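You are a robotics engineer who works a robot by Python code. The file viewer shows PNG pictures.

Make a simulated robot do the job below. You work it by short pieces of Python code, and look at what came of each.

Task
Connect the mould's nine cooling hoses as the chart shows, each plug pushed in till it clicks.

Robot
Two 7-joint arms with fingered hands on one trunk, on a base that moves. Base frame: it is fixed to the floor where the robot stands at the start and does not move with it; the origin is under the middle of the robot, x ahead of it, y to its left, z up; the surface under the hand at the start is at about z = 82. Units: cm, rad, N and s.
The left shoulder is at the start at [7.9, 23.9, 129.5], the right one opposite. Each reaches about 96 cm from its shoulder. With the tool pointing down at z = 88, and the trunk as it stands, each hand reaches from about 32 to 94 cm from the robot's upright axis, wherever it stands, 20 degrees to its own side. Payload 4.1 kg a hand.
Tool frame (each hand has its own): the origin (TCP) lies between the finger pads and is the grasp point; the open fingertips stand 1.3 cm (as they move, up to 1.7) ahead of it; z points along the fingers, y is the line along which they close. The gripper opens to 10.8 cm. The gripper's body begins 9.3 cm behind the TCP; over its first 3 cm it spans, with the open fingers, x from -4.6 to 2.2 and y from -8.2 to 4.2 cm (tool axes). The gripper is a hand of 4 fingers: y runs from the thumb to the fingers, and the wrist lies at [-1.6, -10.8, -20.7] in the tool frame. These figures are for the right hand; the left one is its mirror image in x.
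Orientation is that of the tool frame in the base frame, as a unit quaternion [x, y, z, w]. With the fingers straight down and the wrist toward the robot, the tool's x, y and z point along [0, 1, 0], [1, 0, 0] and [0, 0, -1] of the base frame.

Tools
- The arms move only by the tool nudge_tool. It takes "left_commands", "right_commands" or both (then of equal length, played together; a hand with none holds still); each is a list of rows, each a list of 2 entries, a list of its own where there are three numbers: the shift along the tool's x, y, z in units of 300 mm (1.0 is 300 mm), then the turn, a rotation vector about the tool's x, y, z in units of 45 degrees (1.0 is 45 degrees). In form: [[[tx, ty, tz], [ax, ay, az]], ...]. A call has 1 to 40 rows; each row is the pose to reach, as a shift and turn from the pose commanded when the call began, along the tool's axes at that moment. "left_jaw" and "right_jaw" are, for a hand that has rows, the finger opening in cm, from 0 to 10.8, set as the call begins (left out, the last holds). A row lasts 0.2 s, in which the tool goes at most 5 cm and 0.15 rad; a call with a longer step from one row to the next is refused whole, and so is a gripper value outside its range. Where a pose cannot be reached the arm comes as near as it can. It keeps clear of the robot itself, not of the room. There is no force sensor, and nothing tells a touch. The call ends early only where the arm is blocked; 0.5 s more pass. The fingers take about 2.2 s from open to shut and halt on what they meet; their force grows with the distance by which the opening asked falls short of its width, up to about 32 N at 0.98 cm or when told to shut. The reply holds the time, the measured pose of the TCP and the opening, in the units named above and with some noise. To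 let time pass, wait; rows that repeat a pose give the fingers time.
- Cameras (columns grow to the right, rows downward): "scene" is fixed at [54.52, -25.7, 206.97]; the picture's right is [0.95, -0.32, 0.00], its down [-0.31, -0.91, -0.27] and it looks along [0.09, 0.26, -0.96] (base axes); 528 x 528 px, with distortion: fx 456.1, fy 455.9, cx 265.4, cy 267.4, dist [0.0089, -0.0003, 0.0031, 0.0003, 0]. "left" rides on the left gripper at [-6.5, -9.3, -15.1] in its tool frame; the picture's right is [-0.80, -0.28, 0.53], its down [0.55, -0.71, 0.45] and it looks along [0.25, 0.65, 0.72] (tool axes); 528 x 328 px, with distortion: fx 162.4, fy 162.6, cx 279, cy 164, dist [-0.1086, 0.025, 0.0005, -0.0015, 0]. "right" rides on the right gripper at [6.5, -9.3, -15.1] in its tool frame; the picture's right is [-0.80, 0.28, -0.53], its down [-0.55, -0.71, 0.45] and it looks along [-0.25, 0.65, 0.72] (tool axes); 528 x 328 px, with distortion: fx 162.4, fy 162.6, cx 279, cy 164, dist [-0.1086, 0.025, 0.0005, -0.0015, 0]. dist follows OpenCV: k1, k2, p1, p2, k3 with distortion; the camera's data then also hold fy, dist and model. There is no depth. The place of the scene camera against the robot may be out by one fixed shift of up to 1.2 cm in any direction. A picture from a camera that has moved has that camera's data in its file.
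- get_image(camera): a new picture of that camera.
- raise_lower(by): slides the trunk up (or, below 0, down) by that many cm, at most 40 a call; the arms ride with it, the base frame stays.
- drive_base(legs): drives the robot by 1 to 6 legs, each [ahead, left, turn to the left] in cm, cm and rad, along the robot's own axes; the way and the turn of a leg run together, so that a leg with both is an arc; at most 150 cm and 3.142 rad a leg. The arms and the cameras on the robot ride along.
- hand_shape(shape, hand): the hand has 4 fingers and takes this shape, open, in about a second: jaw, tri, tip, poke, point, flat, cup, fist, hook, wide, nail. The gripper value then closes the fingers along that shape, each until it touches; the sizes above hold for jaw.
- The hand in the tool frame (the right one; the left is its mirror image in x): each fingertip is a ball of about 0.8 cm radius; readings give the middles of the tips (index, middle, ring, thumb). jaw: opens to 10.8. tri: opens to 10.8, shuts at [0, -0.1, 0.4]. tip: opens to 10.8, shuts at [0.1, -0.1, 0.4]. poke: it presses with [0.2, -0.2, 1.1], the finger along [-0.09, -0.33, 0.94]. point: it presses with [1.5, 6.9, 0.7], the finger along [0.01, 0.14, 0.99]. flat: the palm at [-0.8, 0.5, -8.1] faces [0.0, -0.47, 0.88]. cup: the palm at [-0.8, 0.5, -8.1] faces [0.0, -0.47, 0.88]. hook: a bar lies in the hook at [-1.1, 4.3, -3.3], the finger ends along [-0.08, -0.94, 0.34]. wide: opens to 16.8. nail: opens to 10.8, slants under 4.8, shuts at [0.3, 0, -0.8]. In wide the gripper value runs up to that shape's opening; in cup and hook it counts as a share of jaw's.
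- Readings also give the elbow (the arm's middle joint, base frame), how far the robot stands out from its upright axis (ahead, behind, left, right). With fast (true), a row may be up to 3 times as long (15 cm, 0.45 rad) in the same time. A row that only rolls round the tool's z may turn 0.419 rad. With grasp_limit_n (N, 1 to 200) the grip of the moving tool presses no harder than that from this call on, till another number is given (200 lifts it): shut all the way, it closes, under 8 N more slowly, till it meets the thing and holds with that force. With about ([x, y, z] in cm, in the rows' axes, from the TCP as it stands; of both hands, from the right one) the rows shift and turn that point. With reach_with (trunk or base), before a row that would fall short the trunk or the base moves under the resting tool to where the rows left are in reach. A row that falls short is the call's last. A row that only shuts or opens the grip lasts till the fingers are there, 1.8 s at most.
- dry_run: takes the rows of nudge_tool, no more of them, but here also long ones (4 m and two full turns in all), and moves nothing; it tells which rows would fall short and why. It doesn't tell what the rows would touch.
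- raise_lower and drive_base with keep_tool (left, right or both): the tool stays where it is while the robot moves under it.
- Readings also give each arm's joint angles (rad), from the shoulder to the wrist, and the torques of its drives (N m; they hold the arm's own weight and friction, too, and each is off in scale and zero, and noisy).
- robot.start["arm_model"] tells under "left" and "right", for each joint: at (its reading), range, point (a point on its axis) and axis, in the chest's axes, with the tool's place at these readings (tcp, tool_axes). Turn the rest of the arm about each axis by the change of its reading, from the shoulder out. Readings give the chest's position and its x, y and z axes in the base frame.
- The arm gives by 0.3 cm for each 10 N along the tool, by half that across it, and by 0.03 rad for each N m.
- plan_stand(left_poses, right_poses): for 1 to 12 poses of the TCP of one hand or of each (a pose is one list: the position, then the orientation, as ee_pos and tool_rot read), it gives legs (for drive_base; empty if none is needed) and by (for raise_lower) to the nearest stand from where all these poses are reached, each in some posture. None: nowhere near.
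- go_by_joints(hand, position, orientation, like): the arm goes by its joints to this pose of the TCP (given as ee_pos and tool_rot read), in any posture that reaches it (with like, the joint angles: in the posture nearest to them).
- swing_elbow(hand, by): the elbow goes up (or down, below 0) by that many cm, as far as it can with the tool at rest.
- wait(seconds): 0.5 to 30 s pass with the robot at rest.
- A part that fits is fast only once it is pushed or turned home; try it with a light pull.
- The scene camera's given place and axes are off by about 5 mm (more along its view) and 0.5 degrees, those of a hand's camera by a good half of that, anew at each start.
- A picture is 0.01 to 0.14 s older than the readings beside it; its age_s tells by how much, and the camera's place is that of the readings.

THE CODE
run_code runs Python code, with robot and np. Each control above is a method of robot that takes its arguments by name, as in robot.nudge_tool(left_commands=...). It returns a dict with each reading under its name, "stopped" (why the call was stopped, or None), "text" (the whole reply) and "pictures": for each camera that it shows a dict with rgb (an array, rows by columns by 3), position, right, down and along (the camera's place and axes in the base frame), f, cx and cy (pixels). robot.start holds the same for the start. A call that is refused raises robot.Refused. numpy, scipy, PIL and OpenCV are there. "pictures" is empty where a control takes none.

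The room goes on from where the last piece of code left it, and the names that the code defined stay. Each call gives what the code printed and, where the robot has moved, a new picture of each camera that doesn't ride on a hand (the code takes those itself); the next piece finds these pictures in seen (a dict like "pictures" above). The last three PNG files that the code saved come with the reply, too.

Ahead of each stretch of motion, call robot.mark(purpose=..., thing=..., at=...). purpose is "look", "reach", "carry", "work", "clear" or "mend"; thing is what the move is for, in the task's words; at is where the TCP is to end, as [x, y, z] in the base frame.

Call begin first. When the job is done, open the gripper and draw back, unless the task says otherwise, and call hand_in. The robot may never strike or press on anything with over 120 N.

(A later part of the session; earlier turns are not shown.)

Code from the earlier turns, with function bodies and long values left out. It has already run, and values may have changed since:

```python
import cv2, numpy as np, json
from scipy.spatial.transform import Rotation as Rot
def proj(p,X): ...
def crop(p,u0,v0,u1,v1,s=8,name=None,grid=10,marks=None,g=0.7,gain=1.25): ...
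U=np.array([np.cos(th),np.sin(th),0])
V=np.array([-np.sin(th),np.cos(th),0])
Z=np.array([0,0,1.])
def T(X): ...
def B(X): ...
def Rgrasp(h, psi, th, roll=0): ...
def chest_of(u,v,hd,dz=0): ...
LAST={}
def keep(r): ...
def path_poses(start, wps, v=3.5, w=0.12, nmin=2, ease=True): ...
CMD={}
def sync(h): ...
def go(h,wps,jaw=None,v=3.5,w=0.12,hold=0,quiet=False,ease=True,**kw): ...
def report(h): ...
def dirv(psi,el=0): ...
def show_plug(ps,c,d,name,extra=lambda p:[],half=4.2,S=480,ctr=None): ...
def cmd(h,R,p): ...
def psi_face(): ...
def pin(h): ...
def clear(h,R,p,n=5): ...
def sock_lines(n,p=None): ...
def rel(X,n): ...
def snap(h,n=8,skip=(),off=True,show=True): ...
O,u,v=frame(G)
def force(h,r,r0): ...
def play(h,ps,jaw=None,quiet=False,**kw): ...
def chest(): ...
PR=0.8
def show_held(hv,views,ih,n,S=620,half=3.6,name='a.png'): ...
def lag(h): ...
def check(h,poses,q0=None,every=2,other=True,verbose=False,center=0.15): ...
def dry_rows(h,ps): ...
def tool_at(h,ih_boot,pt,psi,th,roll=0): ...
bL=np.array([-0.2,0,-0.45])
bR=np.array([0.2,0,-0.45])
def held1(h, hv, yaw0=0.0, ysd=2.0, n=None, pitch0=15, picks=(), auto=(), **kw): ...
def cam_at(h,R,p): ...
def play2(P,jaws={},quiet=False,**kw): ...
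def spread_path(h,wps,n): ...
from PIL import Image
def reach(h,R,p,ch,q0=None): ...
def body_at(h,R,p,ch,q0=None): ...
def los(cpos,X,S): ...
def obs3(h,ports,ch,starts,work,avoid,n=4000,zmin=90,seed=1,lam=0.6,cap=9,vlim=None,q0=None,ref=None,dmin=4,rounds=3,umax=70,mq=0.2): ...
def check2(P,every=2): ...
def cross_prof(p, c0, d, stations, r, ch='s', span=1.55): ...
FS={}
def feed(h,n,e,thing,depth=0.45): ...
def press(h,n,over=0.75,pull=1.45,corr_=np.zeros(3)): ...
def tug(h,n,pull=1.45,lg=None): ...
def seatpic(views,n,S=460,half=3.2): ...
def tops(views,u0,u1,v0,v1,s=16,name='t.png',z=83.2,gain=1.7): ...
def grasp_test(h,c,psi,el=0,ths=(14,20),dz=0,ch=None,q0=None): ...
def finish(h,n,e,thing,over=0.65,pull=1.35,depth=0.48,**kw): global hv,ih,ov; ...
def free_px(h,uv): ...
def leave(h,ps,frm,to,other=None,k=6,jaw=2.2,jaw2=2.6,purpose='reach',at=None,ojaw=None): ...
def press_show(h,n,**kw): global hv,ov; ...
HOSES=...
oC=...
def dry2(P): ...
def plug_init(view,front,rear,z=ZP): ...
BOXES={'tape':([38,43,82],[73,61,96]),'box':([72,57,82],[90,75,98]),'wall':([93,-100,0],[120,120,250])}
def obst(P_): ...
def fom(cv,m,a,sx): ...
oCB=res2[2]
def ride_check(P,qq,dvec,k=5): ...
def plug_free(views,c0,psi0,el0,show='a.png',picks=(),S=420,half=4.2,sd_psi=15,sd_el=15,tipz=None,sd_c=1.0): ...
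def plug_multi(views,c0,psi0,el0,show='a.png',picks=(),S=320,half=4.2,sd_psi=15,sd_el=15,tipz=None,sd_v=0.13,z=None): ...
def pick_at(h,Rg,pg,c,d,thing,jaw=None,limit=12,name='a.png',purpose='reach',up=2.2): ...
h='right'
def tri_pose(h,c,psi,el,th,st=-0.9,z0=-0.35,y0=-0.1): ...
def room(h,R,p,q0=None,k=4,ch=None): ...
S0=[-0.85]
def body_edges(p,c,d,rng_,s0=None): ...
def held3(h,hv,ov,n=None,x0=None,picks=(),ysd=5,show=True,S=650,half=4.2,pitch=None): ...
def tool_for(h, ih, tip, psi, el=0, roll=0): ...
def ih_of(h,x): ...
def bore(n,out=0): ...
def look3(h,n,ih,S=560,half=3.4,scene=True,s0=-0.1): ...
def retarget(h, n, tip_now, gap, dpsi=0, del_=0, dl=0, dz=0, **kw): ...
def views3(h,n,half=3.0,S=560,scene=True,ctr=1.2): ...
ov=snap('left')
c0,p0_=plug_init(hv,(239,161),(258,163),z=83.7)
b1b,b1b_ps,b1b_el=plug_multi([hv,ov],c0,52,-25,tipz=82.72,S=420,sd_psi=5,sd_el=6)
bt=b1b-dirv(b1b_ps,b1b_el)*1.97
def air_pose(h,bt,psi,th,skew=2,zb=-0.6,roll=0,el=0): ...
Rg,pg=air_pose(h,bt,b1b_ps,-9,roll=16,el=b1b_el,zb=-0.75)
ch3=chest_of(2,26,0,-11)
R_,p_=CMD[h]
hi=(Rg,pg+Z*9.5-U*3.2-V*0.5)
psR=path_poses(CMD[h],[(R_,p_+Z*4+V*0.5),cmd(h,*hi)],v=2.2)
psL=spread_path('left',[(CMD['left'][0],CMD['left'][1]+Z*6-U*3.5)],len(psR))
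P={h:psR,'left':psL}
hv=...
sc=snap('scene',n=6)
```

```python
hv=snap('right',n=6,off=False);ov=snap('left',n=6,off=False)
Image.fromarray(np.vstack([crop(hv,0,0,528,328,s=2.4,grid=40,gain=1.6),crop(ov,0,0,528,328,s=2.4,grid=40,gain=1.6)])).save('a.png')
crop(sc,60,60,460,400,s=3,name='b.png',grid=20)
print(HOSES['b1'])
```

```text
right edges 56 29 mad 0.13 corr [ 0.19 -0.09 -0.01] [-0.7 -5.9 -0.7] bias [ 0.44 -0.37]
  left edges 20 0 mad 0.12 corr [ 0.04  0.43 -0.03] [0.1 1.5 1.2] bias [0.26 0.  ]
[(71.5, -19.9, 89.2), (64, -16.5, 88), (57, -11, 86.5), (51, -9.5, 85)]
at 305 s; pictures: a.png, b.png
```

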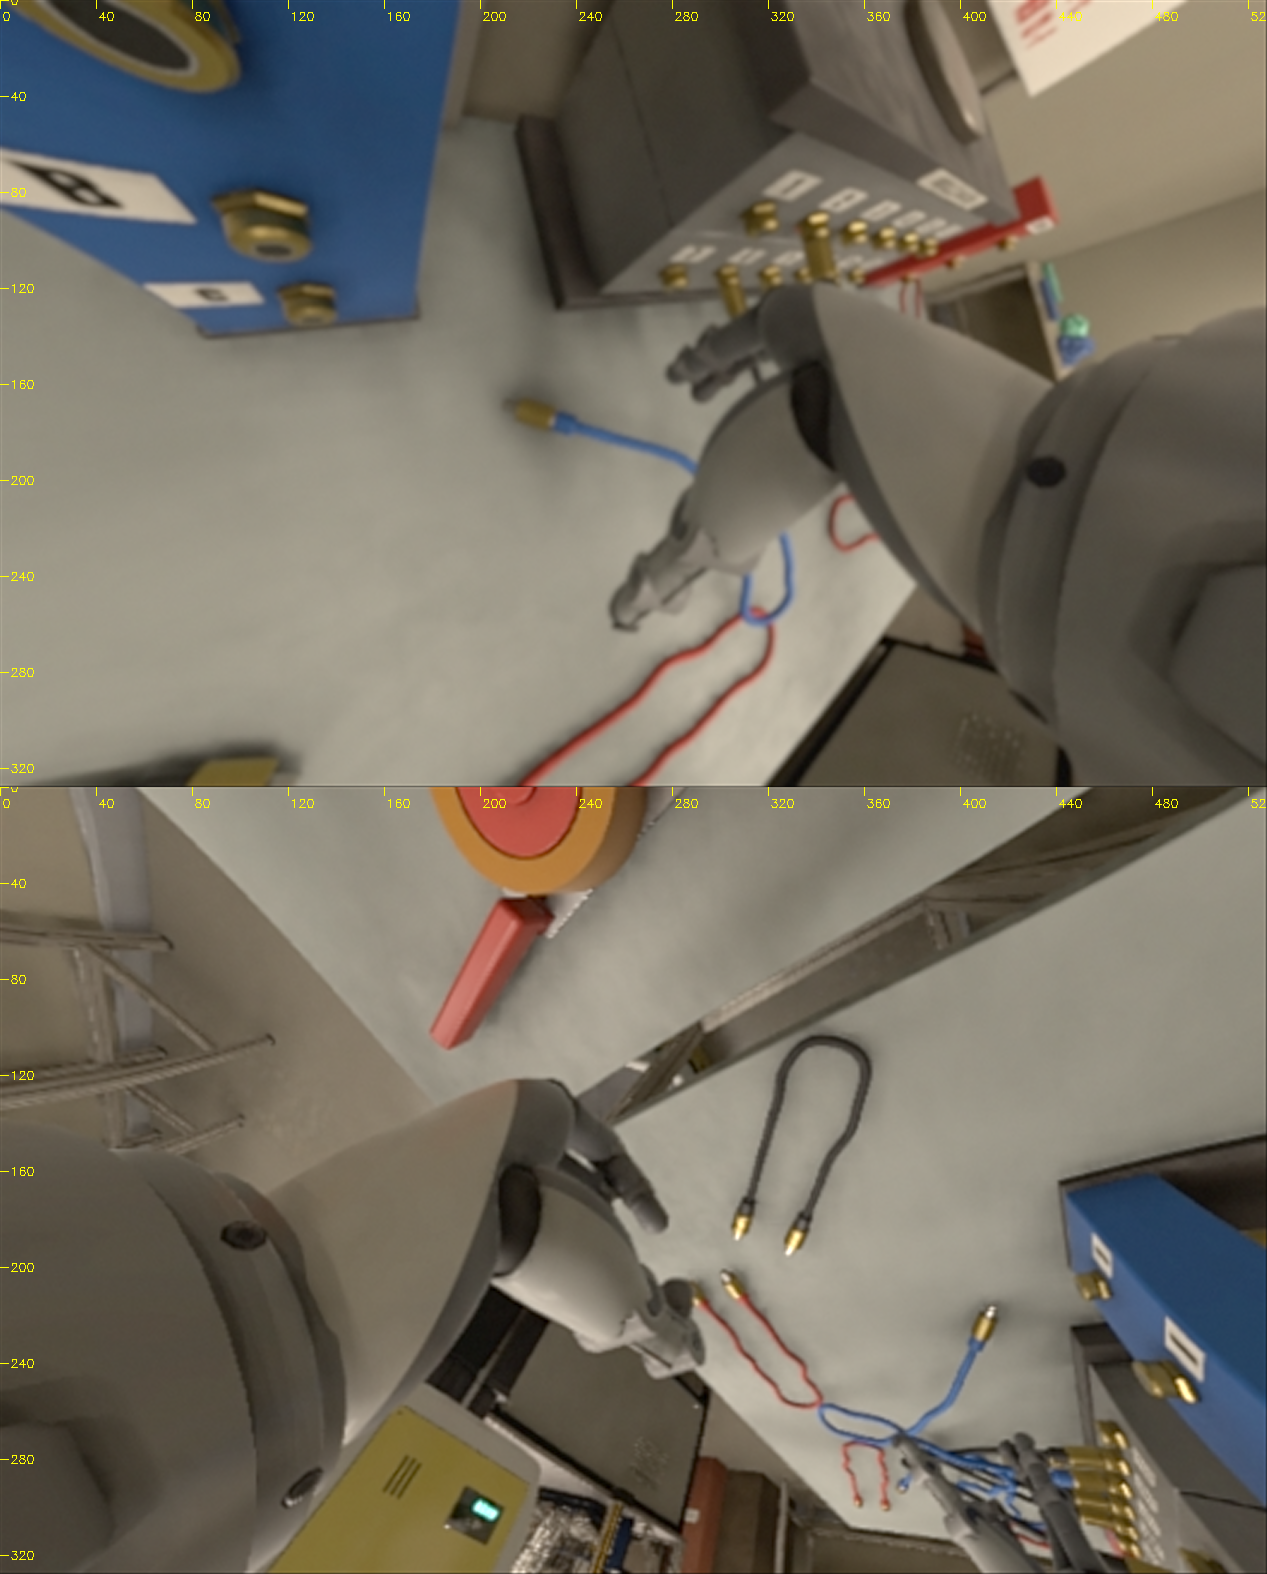

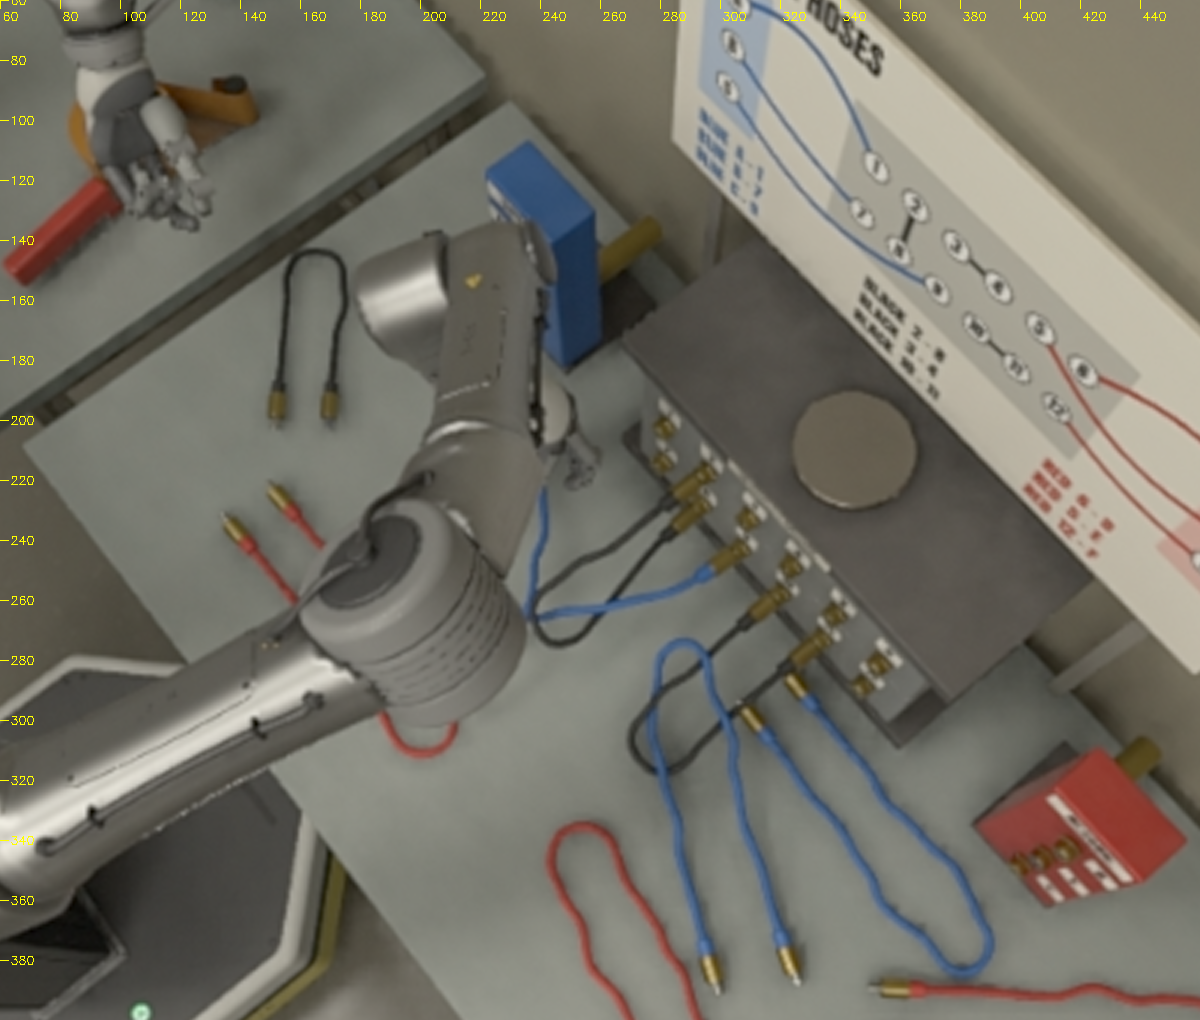

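```python
ch0=chest();print(T(ch0[0]))
ch=(ch0[0]+V*12,ch0[1])
bt=b1b-dirv(b1b_ps,b1b_el)*1.95;print(T(b1b),b1b_ps,b1b_el,T(bt))
Rg,pg=air_pose('right',bt,b1b_ps,-9,roll=16,el=b1b_el,zb=-0.75)
print('grasp',room('right',Rg,pg,ch=ch),clear('right',Rg,pg,3))
ihb=(Rg.T@(b1b-pg),Rg.T@dirv(b1b_ps,b1b_el));print(ihb)
for roll in (-10,-20,-28,-35):
    Rn,pn=tool_for('right',ihb,bore('C',0.5),0,0,roll);print(roll,T(pn).round(1),room('right',Rn,pn,ch=ch),clear('right',Rn,pn+u*2,3))
qq={h:np.array(LAST[h+'_joint angles']) for h in ('left','right')}
ride_check({'left':[CMD['left']]},qq,V*12)
print(T(oCB[1]),T(oC[1]),T(CMD['left'][1]))
for nm,o in (('oCB',oCB),('oC',oC)):
    print(nm,room('left',o[0],o[1],ch=ch))
```

```text
[  2.6150092   13.81155049 118.43      ]
[69.34582867  0.8240036  83.87204177] 49.01836373731026 -26.876652357595418 [68.20512365 -0.48907716 84.75358074]
grasp (0.6, [(2.0, ('cam', 'sA')), (2.9, ('mcp', 'mould')), (3.0, ('w6', 'top')), (3.6, ('pip', 'foot'))]) [(1.63, 'dip', 'table'), (1.96, 'cam', 'sA'), (2.08, 'mid', 'table')]
(array([ 1.97480663, -0.13070295, -0.15124504]), array([ 0.95118289, -0.03112972,  0.30705383]))
-10 [70.3 11.1 87.7] (0.46, [(4.5, ('dip', 'sC')), (4.7, ('thumbIP', 'sC')), (4.9, ('mcp', 'sB')), (5.4, ('wrist', 'sB'))]) [(2.82, 'dip', 'sC'), (3.03, 'mcp', 'sB'), (3.16, 'thumbIP', 'sC')]
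-20 [70.3 10.9 87.7] (0.35, [(4.5, ('dip', 'sC')), (4.7, ('thumbIP', 'sC')), (4.8, ('mcp', 'sB')), (5.1, ('pip', 'sB'))]) [(2.81, 'mcp', 'sB'), (2.82, 'dip', 'sC'), (3.16, 'thumbIP', 'sC')]
-28 [70.3 10.9 87.8] (0.26, [(4.5, ('dip', 'sC')), (4.7, ('thumbIP', 'sC')), (4.8, ('mcp', 'sB')), (4.8, ('pip', 'sB'))]) [(2.82, 'dip', 'sC'), (2.83, 'mcp', 'sB'), (3.03, 'pip', 'sB')]
-35 [70.3 10.8 87.8] (0.19, [(4.5, ('dip', 'sC')), (4.6, ('pip', 'sB')), (4.7, ('thumbIP', 'sC')), (4.9, ('mcp', 'sB'))]) [(2.75, 'pip', 'sB'), (2.82, 'dip', 'sC'), (3.01, 'mcp', 'sB')]
  riding [(4.1, ('l', 'pip', 'tape')), (4.3, ('l', 'dip', 'tape')), (4.3, ('l', 'mid', 'tape')), (5.4, ('l', 'ring', 'tape')), (6.0, ('l', 'mcp', 'tape'))]
[60.35320476 29.26131285 93.01264835] [ 58.95178515 -35.12577298  96.98093321] [56.0865568  32.41656731 98.76255471]
oCB (0.72, [(4.0, ('mcp', 'tape')), (6.3, ('wrist', 'tape')), (7.8, ('pip', 'tape')), (9.2, ('ring', 'tape'))])
oC (0.03, [(8.0, ('mid', 'h_b2')), (8.1, ('dip', 'h_b2')), (8.6, ('ring', 'h_b2')), (9.2, ('pip', 'h_b2'))])
at 305 s; pictures: none, as the robot has not moved
```

```python
Rn,pn=tool_for('right',ihb,bore('C',0.5),0,0,-28)
WB=body_at('right',Rn,pn,ch);WG=body_at('right',Rg,pg,ch)
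Lr=(CMD['left'][0],CMD['left'][1]+V*12);LB=body_at('left',*Lr,ch)
def dmin(A,B_): return min((round(float(np.linalg.norm(c-c2)-r-r2),1),n,n2) for n,c,r in A for n2,c2,r2 in B_)
print(dmin(WB,LB),dmin(WG,LB))
print([(n,T(c).round(0).tolist()) for n,c,r in WB if n in('cam','wrist','w6')])
for s_ in (0,0.5,1.5,2.5): print('scene los',los(sc['position'],bore('C',s_),WB),'left los',los(cam_at('left',*Lr)['position'],bore('C',s_),WB))
cv=cam_at('left',*Lr);print(T(cv['position']),proj(cv,bore('C',1)),T(cam_at('right',Rn,pn)['position']))
o=obs3('left',['C'],ch,[Lr,oCB[:2]],{'C':WB},WB+WG,zmin=92,ref=Lr,lam=1.2,cap=9)
```

```text
(10.1, 'wrist', 'thumbIP') (34.1, 'cam', 'thumbIP')
[('cam', [72.0, 28.0, 98.0]), ('wrist', [63.0, 30.0, 100.0]), ('wrist', [63.0, 27.0, 98.0]), ('wrist', [64.0, 24.0, 97.0]), ('wrist', [65.0, 22.0, 97.0]), ('wrist', [65.0, 20.0, 95.0]), ('wrist', [66.0, 17.0, 94.0]), ('wrist', [67.0, 14.0, 93.0]), ('w6', [62.0, 30.0, 99.0]), ('w6', [64.0, 30.0, 101.0]), ('w6', [67.0, 29.0, 102.0]), ('w6', [69.0, 29.0, 104.0])]
scene los 3.2894048748055913 left los -0.1558339438293892
scene los 2.8256169511863365 left los -0.037380943798141164
scene los 1.8954653016819942 left los 0.3323399833938583
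scene los 0.9620196548232508 left los 0.8018493521129442
[ 66.70157688  54.5442904  110.69478543] [448.95582054 245.76273675] [72.13654812 26.76610059 97.96727286]
observer tcp [56. 45. 98.] z [-0.12 -0.89 -0.43] cam [ 67.  55. 110.] px/cm [9.1] turn 2.0 [ 1.2  1.2 -1.3  1.6 -1.   1.4 -1. ] clear 2.9 10.9 [[461.0, 253.0]]
at 305 s; pictures: none, as the robot has not moved
```

```python
robot.mark(purpose='mend',thing='blue hose plug for C',at=pg.round(1).tolist())
r=keep(robot.drive_base(legs=[[0,12,0]],keep_tool='right'));print(r['stopped'],T(chest()[0]))
r=keep(robot.hand_shape(shape='nail',hand='right'));print(r['stopped'])
sync('left');sync('right');report('right');report('left')
hv=snap('right',n=8);ov=snap('left',n=8);sc=snap('scene',n=8)
b1b,b1b_ps,b1b_el=plug_multi([hv,ov,sc],b1b,b1b_ps,b1b_el,tipz=82.72,S=400)
```

```text
None [  2.51063344  25.30788059 118.55      ]
None
right t 308.6 T [64.5  -1.4  93.53] err [-0.09  0.04  0.01] [ 0.09 -0.04 -0.01] [-1. -1. -3.] w 10.36 tips [0.16, 5.89, 0.41] [-0.71, -6.14, 0.17] 
  q [1.8, 0.98, -2.01, 1.54, -1.57, 1.27, -1.47] tau [20.67, 3.69, 7.03, -3.15, 0.11, 0.09, -0.06] chest z 118.55
left t 308.6 T [56.14 44.01 98.67] err [ 0.   -0.03  0.02] [-0.    0.03 -0.02] [ 0. -0. -0.] w 2.61 tips [-0.2, 2.04, -0.72] [0.03, -2.15, -0.85] 
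  q [1.12, 1.22, -1.18, 1.63, -1.02, 1.4, -0.86] tau [19.77, 11.81, 9.41, 0.4, 1.5, -0.09, 0.1] chest z 118.55
  right edges 65 27 mad 0.12 corr [ 0.14 -0.18  0.03] [ 0.4 -4.6 -2.9] bias [ 0.47 -0.28]
  off [ 0.07 -0.07  0.05] [ 3.8 -0.2  0.8]
  left edges 6 0 mad 0.09 corr [ 0.01 -0.02  0.01] [ 0.2 -0.1 -0.7] bias [0.43 0.  ]
  off [ 0.01 -0.02 -0.01] [1.  0.1 0.4]
plug [ 68.9    0.83  83.4   55.39 -17.82  -0.18] [22, 22, 0] boot [67.85 -0.69 83.99] tip z 82.63 offs [-0.14 -0.05  0.16  0.08  0.   -0.  ]
at 309 s; pictures: scene, a.png
```

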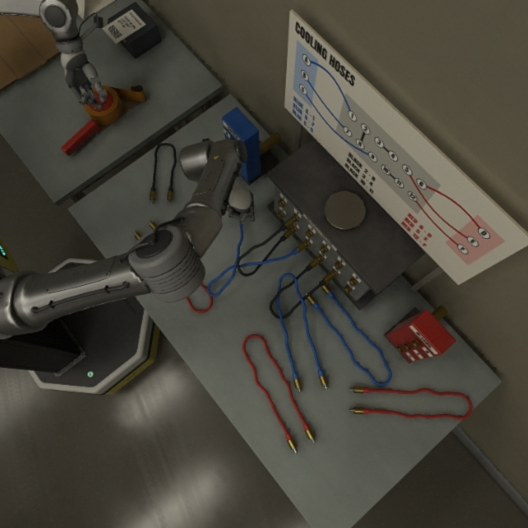

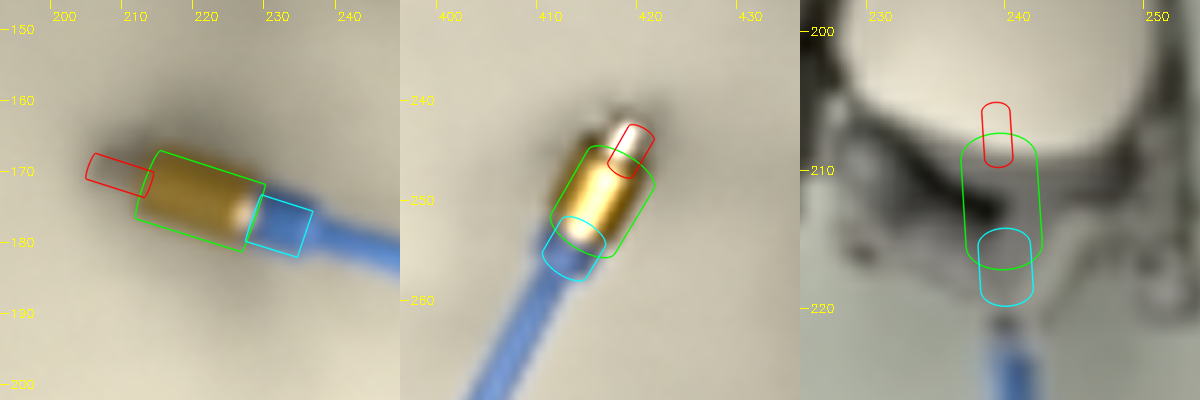

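```python
hv0=hv;ov0=ov
bt=B([68.05,-0.58,84.4]);Rg,pg=air_pose('right',bt,52,-6,roll=16,el=-22,zb=-0.75)
ps=path_poses(CMD['right'],[cmd('right',Rg,pg-Rg[:,2]*4.2)],v=1.0,w=0.06);check('right',ps);print(len(ps),T(ps[-1][1]))
robot.mark(purpose='mend',thing='blue hose plug for C',at=pg.round(1).tolist())
r=play('right',ps,jaw=2.6,grasp_limit_n=200)
hv=snap('right',n=8)
c_,ps_,el_=plug_multi([hv,hv0],b1b,b1b_ps,b1b_el,tipz=82.72,S=600)
```

```text
rows 10 margin 0.57 ik err 0.0 q end [1.61, 0.9, -1.87, 1.34, -1.66, 1.21, -1.57]
   [(2.0, ('mcp', 'mould'), 9), (3.1, ('pip', 'mould'), 9), (3.5, ('cam', 'sA'), 9), (4.6, ('mid', 'mould'), 9), (4.8, ('cam', 'supply'), 6), (4.8, ('dip', 'mould'), 9), (4.8, ('wrist', 'mould'), 9)]
10 [68.86156677 -0.97134725 87.6520746 ]
right t 311.3 T [68.93 -0.9  87.63] err [0.   0.06 0.  ] [ 0.13  0.09 -0.04] [-4.  2. -0.] w 2.63 tips [0.15, 2.11, -0.74] [-0.03, -2.07, -0.9] 
  q [1.67, 0.88, -1.98, 1.36, -1.6, 1.15, -1.56] tau [23.04, 5.67, 6.7, -2.78, 0.04, 0.0, -0.04] chest z 118.55
  right edges 28 9 mad 0.12 corr [ 0.06 -0.12  0.01] [ 0.2 -2.5  0.1] bias [ 0.4  -0.25]
  off [0.12 0.02 0.02] [-1.5  1.3  0. ]
plug [ 69.06   0.83  83.43  54.83 -16.54  -0.1 ] [22, 22] boot [67.98 -0.7  83.98] tip z 82.72 offs [ 0.01  0.01 -0.   -0.01]
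at 311 s; pictures: scene, a.png
```

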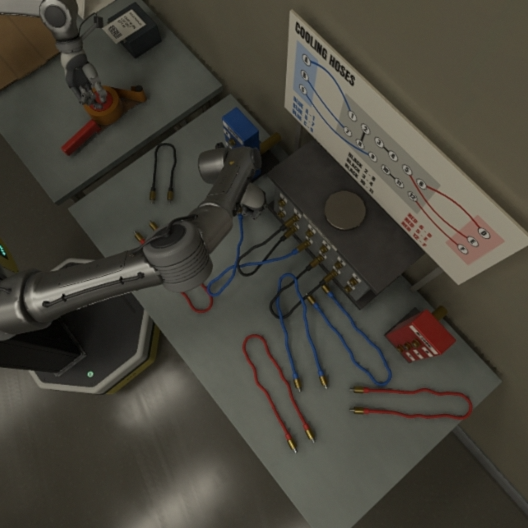

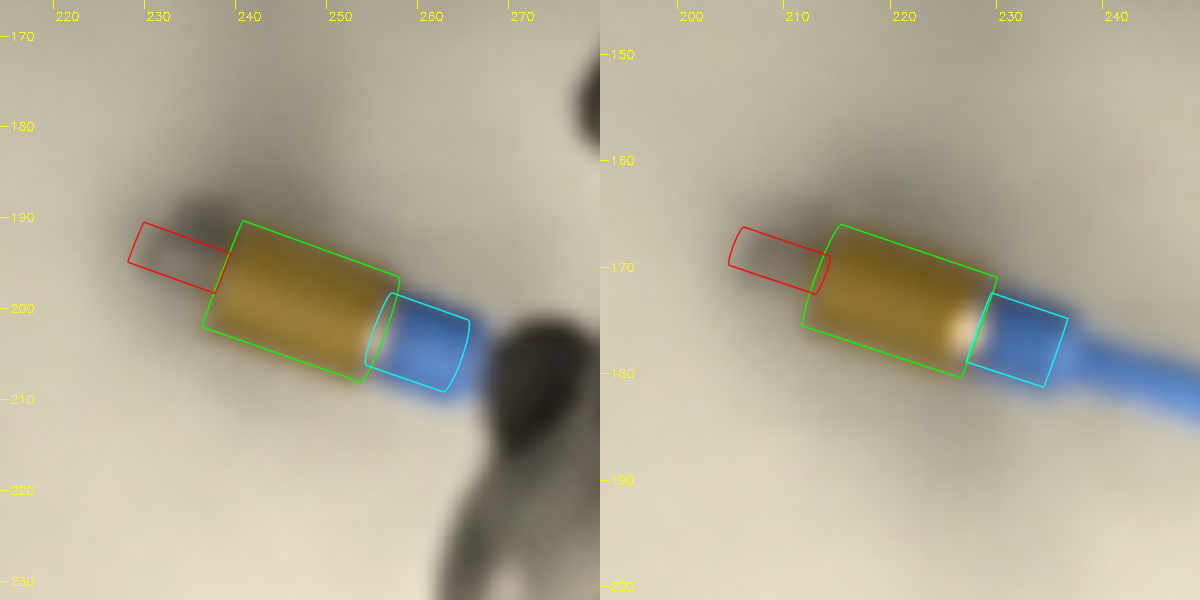

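```python
b1b,b1b_ps,b1b_el=c_,ps_,-18
bt=B([67.98,-0.70,84.03]);Rg,pg=air_pose('right',bt,54.8,-2,roll=16,el=-18,zb=-0.7)
print(room('right',Rg,pg),clear('right',Rg,pg,3),room('right',Rg,pg-Rg[:,2]*2.2))
b,b2=pick_at('right',Rg,pg,b1b,dirv(b1b_ps,b1b_el),'blue hose plug for C',purpose='mend',up=1.8)
```

```text
(0.62, [(3.2, ('mcp', 'mould')), (3.4, ('pip', 'foot')), (3.6, ('w6', 'top')), (4.7, ('dip', 'foot'))]) [(0.95, 'dip', 'table'), (1.23, 'mid', 'table'), (1.87, 'ring', 'table')] (0.63, [(2.6, ('mcp', 'mould')), (3.6, ('pip', 'mould')), (4.5, ('dip', 'foot')), (4.7, ('cam', 'sA'))])
down F [-0.5 -0.1 -0.3] [0.15, 2.11, -0.74] [-0.03, -2.07, -0.9]
true-aim [-0.05 -0.02  0.02]
shut w 1.07 [0.24, 1.29, -0.75] [0.19, -1.14, -0.91]
at 315 s; pictures: scene, a.png
```

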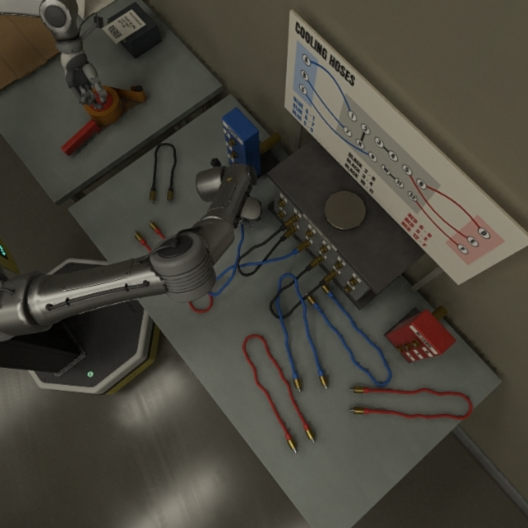

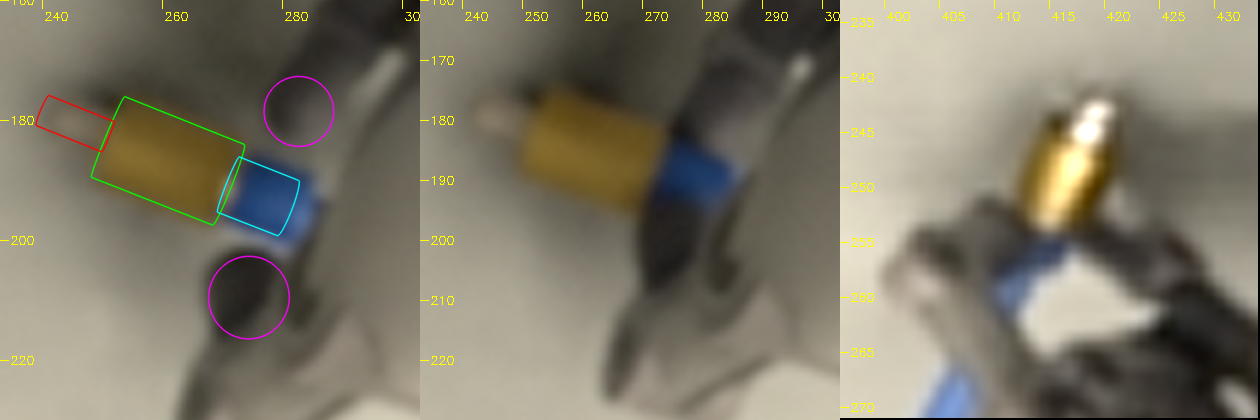

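```python
ih=held1('right',b,yaw0=0,ysd=3,n='C')
Rt,t=b['tool'];print(ih,T(t+Rt@ih[0]),T(Rt@ih[1]))
Rn,pn=tool_for('right',ih,bore('C',1.6),0,0,-28)
R_,p_=CMD['right']
s0=(R_,p_+Z*1.2);ps=path_poses(CMD['right'],[s0,cmd('right',Rn,pn)],v=2.0,w=0.11)
check('right',ps);dry_rows('right',ps)
print([T(p+R@(ih[0]+ih[1]*2.5)).round(1).tolist() for R,p in ps])
show_held(b,[b],ih,'C')
```

```text
boot [ 0.2   0.19 -0.62] yaw,pitch [-1.5 15.8] bias 0.43 tip [4.43 0.08 0.58] sd [0.05 0.19 0.35] skew 1.2
  res [[0.8, -0.0, -1.2, -0.5, 0.0, 1.1], (22, 0.7)]
  tip gap,left,up [ 4.62 -8.64 -5.82] dir [ 50.5 -17.7]
(array([ 2.02383927,  0.14066712, -0.10403207]), array([ 0.96199656, -0.02519824,  0.27189644])) [69.16455972  0.67659025 83.34098306] [ 0.55506205  0.77417017 -0.30424771]
rows 14 margin 0.17 ik err 0.0 q end [1.68, 0.21, -2.07, 1.05, -1.81, 1.83, -0.4]
   [(1.6, ('dip', 'table'), 0), (1.8, ('mid', 'table'), 0), (2.5, ('ring', 'table'), 0), (2.9, ('thumbIP', 'table'), 0), (3.1, ('pip', 'table'), 0), (3.3, ('mcp', 'mould'), 0), (4.1, ('w6', 'top'), 0)]
  dry: every row is in reach
[[70.5, 2.6, 83.1], [70.6, 2.5, 84.0], [70.9, 2.4, 84.6], [71.2, 2.5, 85.1], [71.5, 2.8, 85.6], [71.7, 3.2, 86.0], [72.0, 3.9, 86.5], [72.3, 4.7, 86.9], [72.5, 5.6, 87.2], [72.7, 6.7, 87.5], [73.0, 8.1, 87.9], [73.2, 9.5, 88.1], [73.3, 10.7, 88.3], [73.4, 11.2, 88.4]]
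at 315 s; pictures: scene, a.png
```

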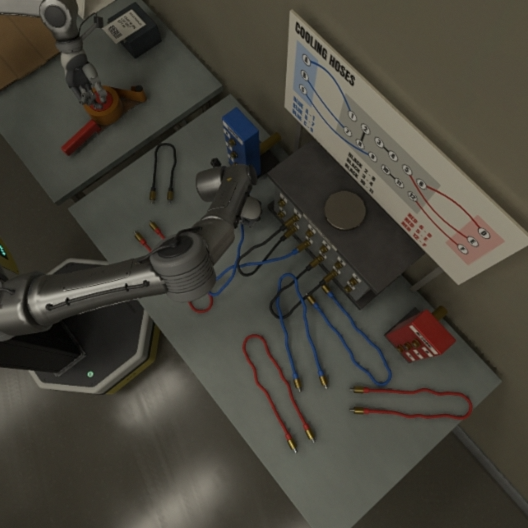

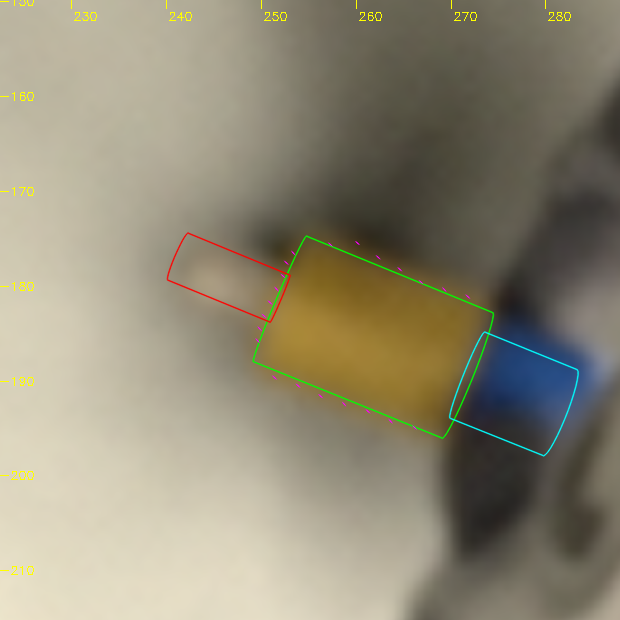

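```python
robot.mark(purpose='carry',thing='blue hose plug for C',at=pn.round(1).tolist())
r=play('right',ps,jaw=0,grasp_limit_n=22)
hv=snap('right',n=8);ih=held1('right',hv,yaw0=-1.5,ysd=4,n='C')
ov=snap('left',n=8,off=False);sc=snap('scene',n=8)
show_held(hv,[hv,ov,sc],ih,'C',S=520)
```

```text
right t 318.1 T [69.02 11.25 87.85] err [-0.03  0.2   0.1 ] [0.08 0.1  0.17] [ 3. -3.  5.] w 0.98 tips [0.31, 1.17, -0.83] [0.19, -1.09, -0.9] 
  q [1.7, 0.22, -2.09, 1.09, -1.78, 1.82, -0.37] tau [23.51, 7.14, 4.73, -3.7, -0.37, 0.66, -0.18] chest z 118.35
  right edges 30 6 mad 0.08 corr [-0.15 -0.23  0.18] [ 0.8  0.5 -1.2] bias [ 0.48 -0.08]
  off [ 0.18 -0.04  0.19] [ 2.4 -1.6  5.3]
boot [ 0.18  0.21 -0.62] yaw,pitch [-5.4 13.2] bias -0.11 tip [ 4.45 -0.19  0.39] sd [0.11 0.44 0.28] skew 3.0
  res [[1.5, -0.1, -1.2, -1.0, -0.0, -1.0], (22, 0.7)]
  tip gap,left,up [1.57 0.29 0.22] dir [4.5 0.6]
  left edges 6 0 mad 0.1 corr [ 0.01 -0.01 -0.  ] [-0.1  0.2 -0.4] bias [0.47 0.  ]
at 318 s; pictures: scene, a.png
```

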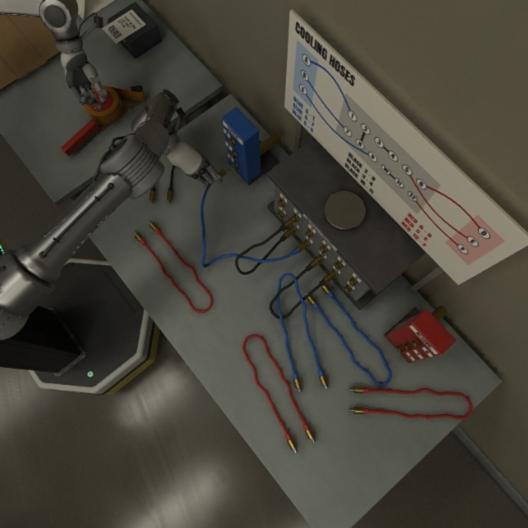

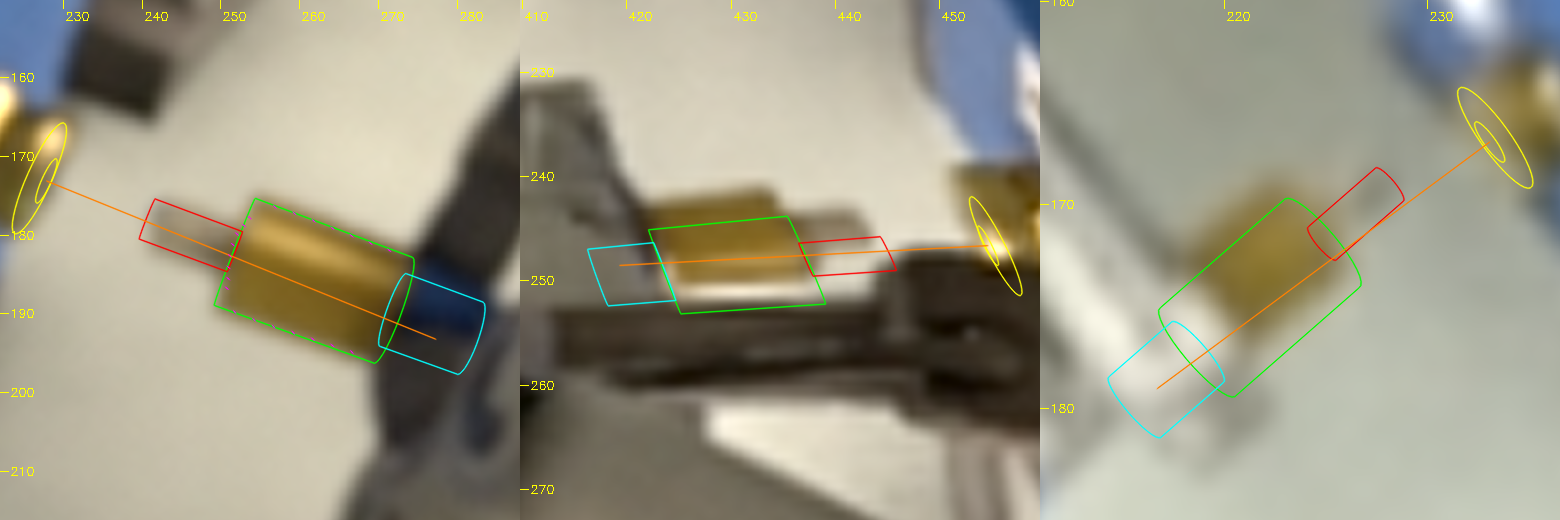

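```python
vs=views3('right','C',half=3.4,ctr=2.2)
import shutil;shutil.copy('a.png','b.png')
Rt,t=vs[0]['tool'];c,d=t+Rt@ih[0],Rt@ih[1]
S0[0]=-0.1
pc,pps,pel=plug_multi([vs[0],vs[2]],c+v*0.25,6,0.6,sd_v=0.03,sd_psi=6,sd_el=6,show=None);S0[0]=-0.85
d=dirv(pps,pel);show_plug(vs,pc,d,'a.png',extra=lambda p:sock_lines('C'),S=520,ctr=pc+d*1.5,half=3.6)
print(rel(pc+d*2.5,'C').round(2),psi_face(),Rt.T@(pc-t),Rt.T@d)
```

```text
off [ 0.18 -0.04  0.19] [ 2.1 -1.8  5.7]
  off [ 0.01 -0.02  0.03] [-0.2 -0.2  0.4]
   right across [-0.    0.52 -0.86] socket off -0.04 dia 1.6
   left across [-0.    0.46 -0.89] socket off 0.35 dia 1.75
   scene across [-0.    0.91  0.42] socket off -0.03 dia 1.34
plug [71.01 11.65 88.74  7.12  0.23 -0.18] [22, 22] boot [69.08 11.41 88.74] tip z 88.75 offs [-0. -0. -0.  0.]
[1.63 0.7  0.35] 0.2796711563959491 [ 2.04585201 -0.16501085 -0.46525721] [ 0.96792565 -0.1292103   0.21546377]
at 318 s; pictures: b.png, a.png
```

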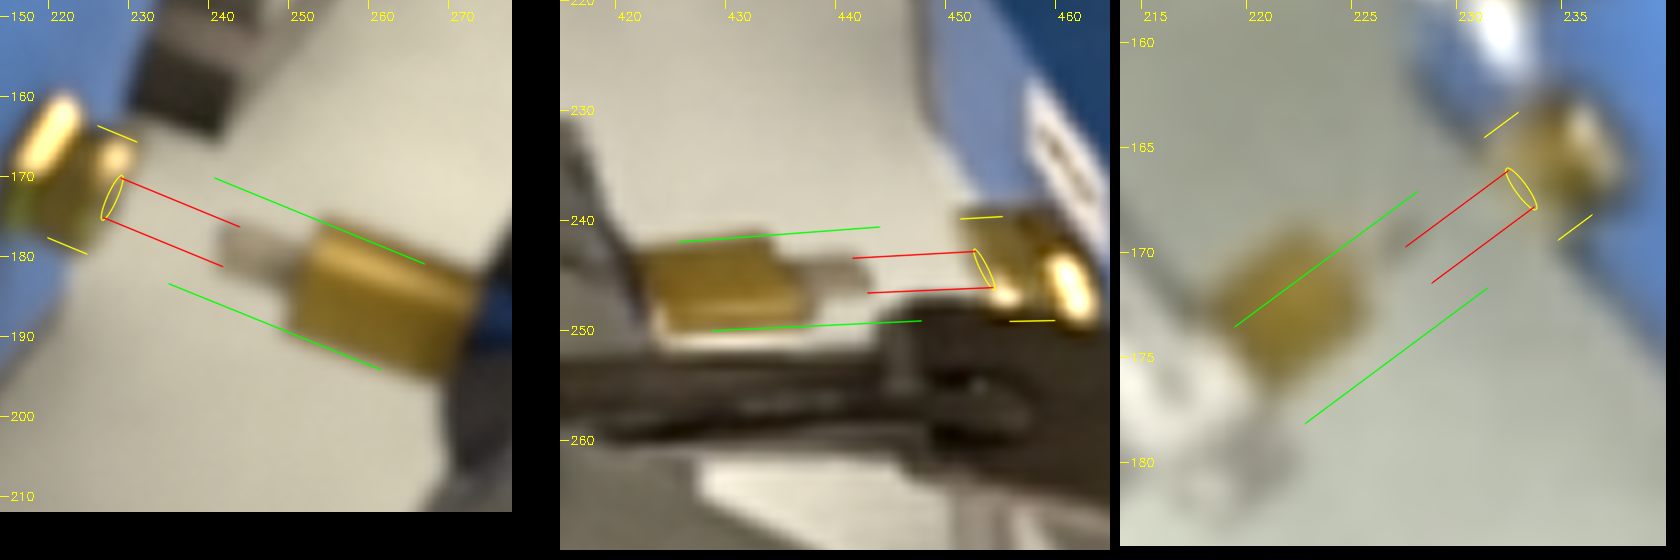

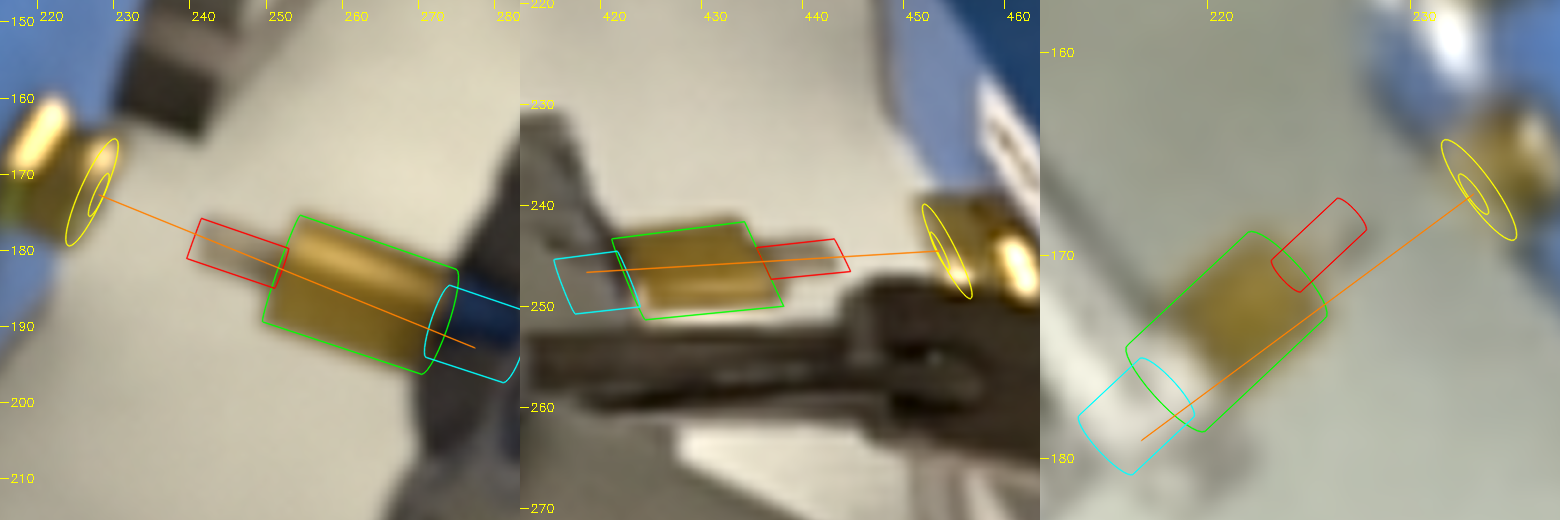

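```python
W=retarget('right','C',(1.6,0.42,0.26),0.45,dpsi=-3,del_=0)
robot.mark(purpose='carry',thing='blue hose plug for C',at=W[1].round(1).tolist())
r=go('right',[W],v=0.55,w=0.05,ease=False,quiet=True);print(r['right_gripper_width'],r['right_fingertips'])
vs=views3('right','C',half=2.8,ctr=1.4)
```

```text
0.97 [[0.31, 1.17, -0.83], [-0.94, -0.37, -6.4], [-2.67, -0.37, -7.1], [0.19, -1.09, -0.9]]
  off [ 0.24 -0.06  0.16] [ 4.2 -0.6  4.9]
  off [0.   0.02 0.  ] [-0.   0.   0.5]
   right across [-0.    0.52 -0.86] socket off 0.01 dia 1.7
   left across [-0.    0.46 -0.89] socket off 0.41 dia 1.69
   scene across [-0.    0.91  0.42] socket off -0.02 dia 1.39
at 320 s; pictures: scene, a.png
```

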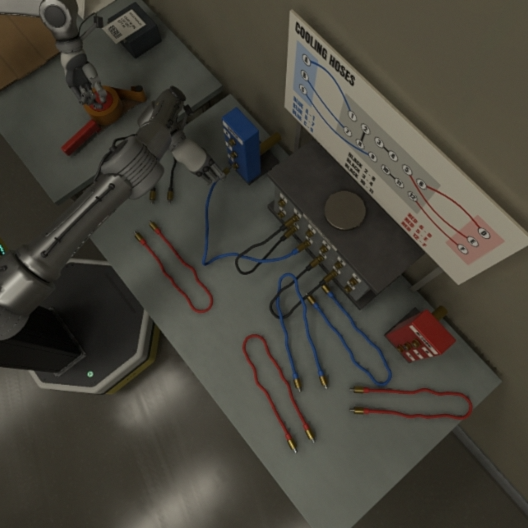

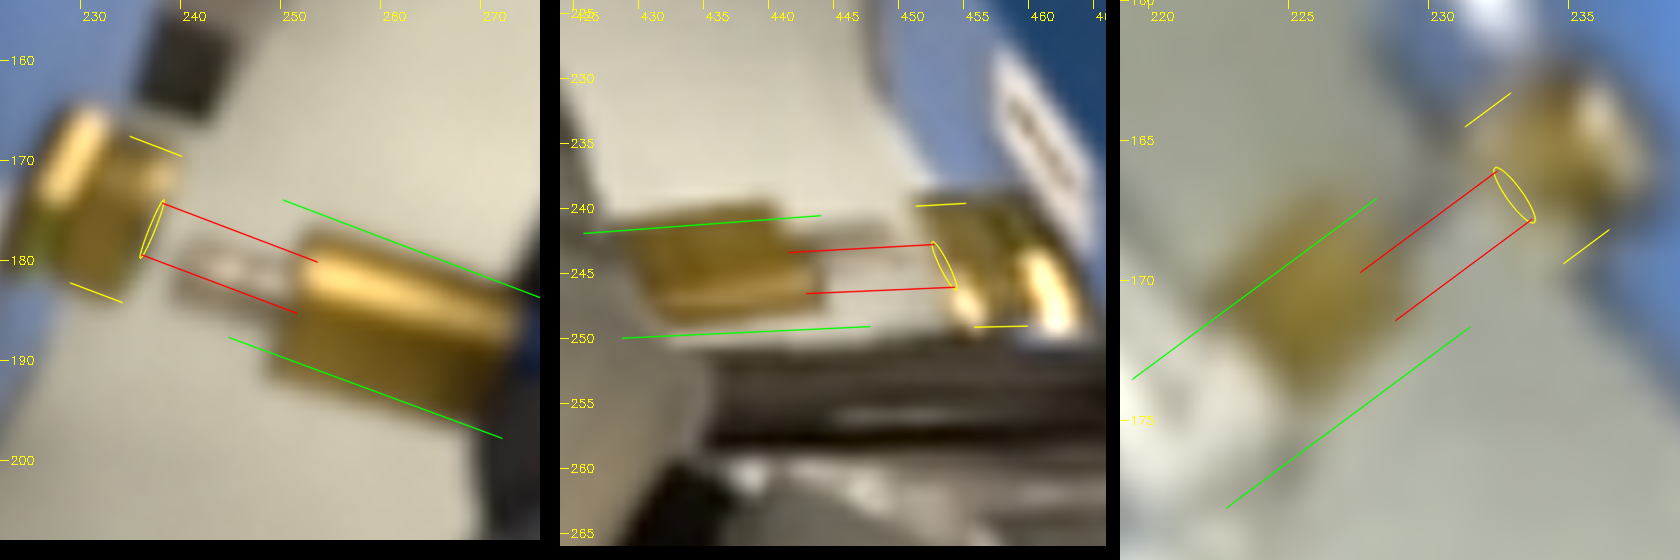

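```python
ih_old=ih
ih=held1('right',vs[0],yaw0=-8,ysd=4,n='C')
Rt,t=vs[0]['tool'];c,d=t+Rt@ih[0],Rt@ih[1]
show_held(vs[0],vs,ih,'C',S=520)
A=[];b_=[]
for p in vs:
    ep,w2,xs2,p2=cross_prof(p,c,d,np.linspace(0.2,0.95,6),PR,'s');mp=(ep[0][0]+ep[1][0])/2
    off=c+d*2.5-bore('C');off-=u*(off@u);print(p['cam'],T(w2).round(2),round(mp,2),round(ep[1][0]-ep[0][0],2),round(off@w2+mp,2));A.append([w2@v,w2[2]]);b_.append(off@w2+mp)
print(np.linalg.lstsq(np.array(A),np.array(b_),rcond=None)[0])
```

```text
boot [ 0.19  0.2  -0.62] yaw,pitch [-8.6 16.7] bias -0.01 tip [ 4.36 -0.43  0.64] sd [0.02 0.07 0.08] skew 3.0
  res [[1.4, -0.1, -1.2, -0.2, 0.1, -0.7], (22, 0.7)]
  tip gap,left,up [ 0.38 -0.07 -0.42] dir [ 2.5 -4. ]
right [-0.09  0.53 -0.85] -0.01 1.61 0.31
left [-0.08  0.46 -0.89] 0.03 1.61 0.37
scene [-0.02  0.91  0.41] 0.38 1.61 0.14
[ 0.26250535 -0.24144663]
at 320 s; pictures: a.png
```

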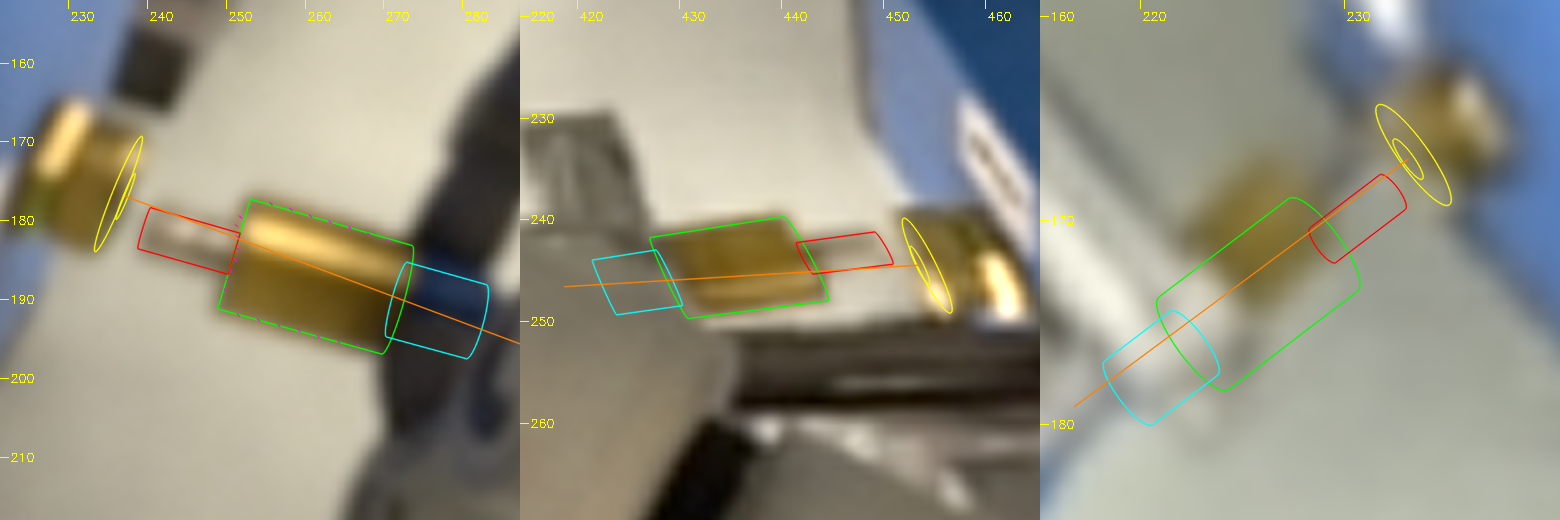

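```python
def feed2(h,n,e,thing,depth=0.5):
    R_,p_=CMD[h];p0=p_-v*e[1]-Z*e[2];FS.update(r0=dict(LAST),l0=lag(h),mouth=p0+u*e[0],R=R_)
    robot.mark(purpose='work',thing=thing,at=(FS['mouth']+u*1.3).round(1).tolist())
    g=max(e[0]-0.2,0);k=max(2,int(np.ceil((e[0]-g+depth)/0.3)))
    ps=[(R_,p0+u*g*0.5),(R_,p0+u*g)]+[(R_,p0+u*(g+(e[0]-g+depth)*(i+1)/k)) for i in range(k)]
    r=play(h,ps,quiet=True)
    F=force(h,r,FS['r0']);print('feed F',F,'lag',(lag(h)-FS['l0']).round(2),'w',r[h+'_gripper_width']);return F
F=feed2('right','C',(0.38,0.32,-0.23),'blue hose plug into C',0.55)
vs=views3('right','C',half=2.8,ctr=1.0)
```

```text
feed F [11.3  0.1  1.3] lag [-0.46  0.07 -0.18] w 0.91
  off [-0.25 -0.14  0.09] [4.3 0.2 3.8]
  off [-0.05 -0.32  0.32] [-3.7 -0.3  1. ]
   right across [-0.    0.53 -0.85] socket off -0.02 dia 1.63
   left across [-0.    0.46 -0.89] socket off -0.11 dia 1.71
   scene across [-0.    0.91  0.42] socket off -0.04 dia 1.4
at 322 s; pictures: scene, a.png
```

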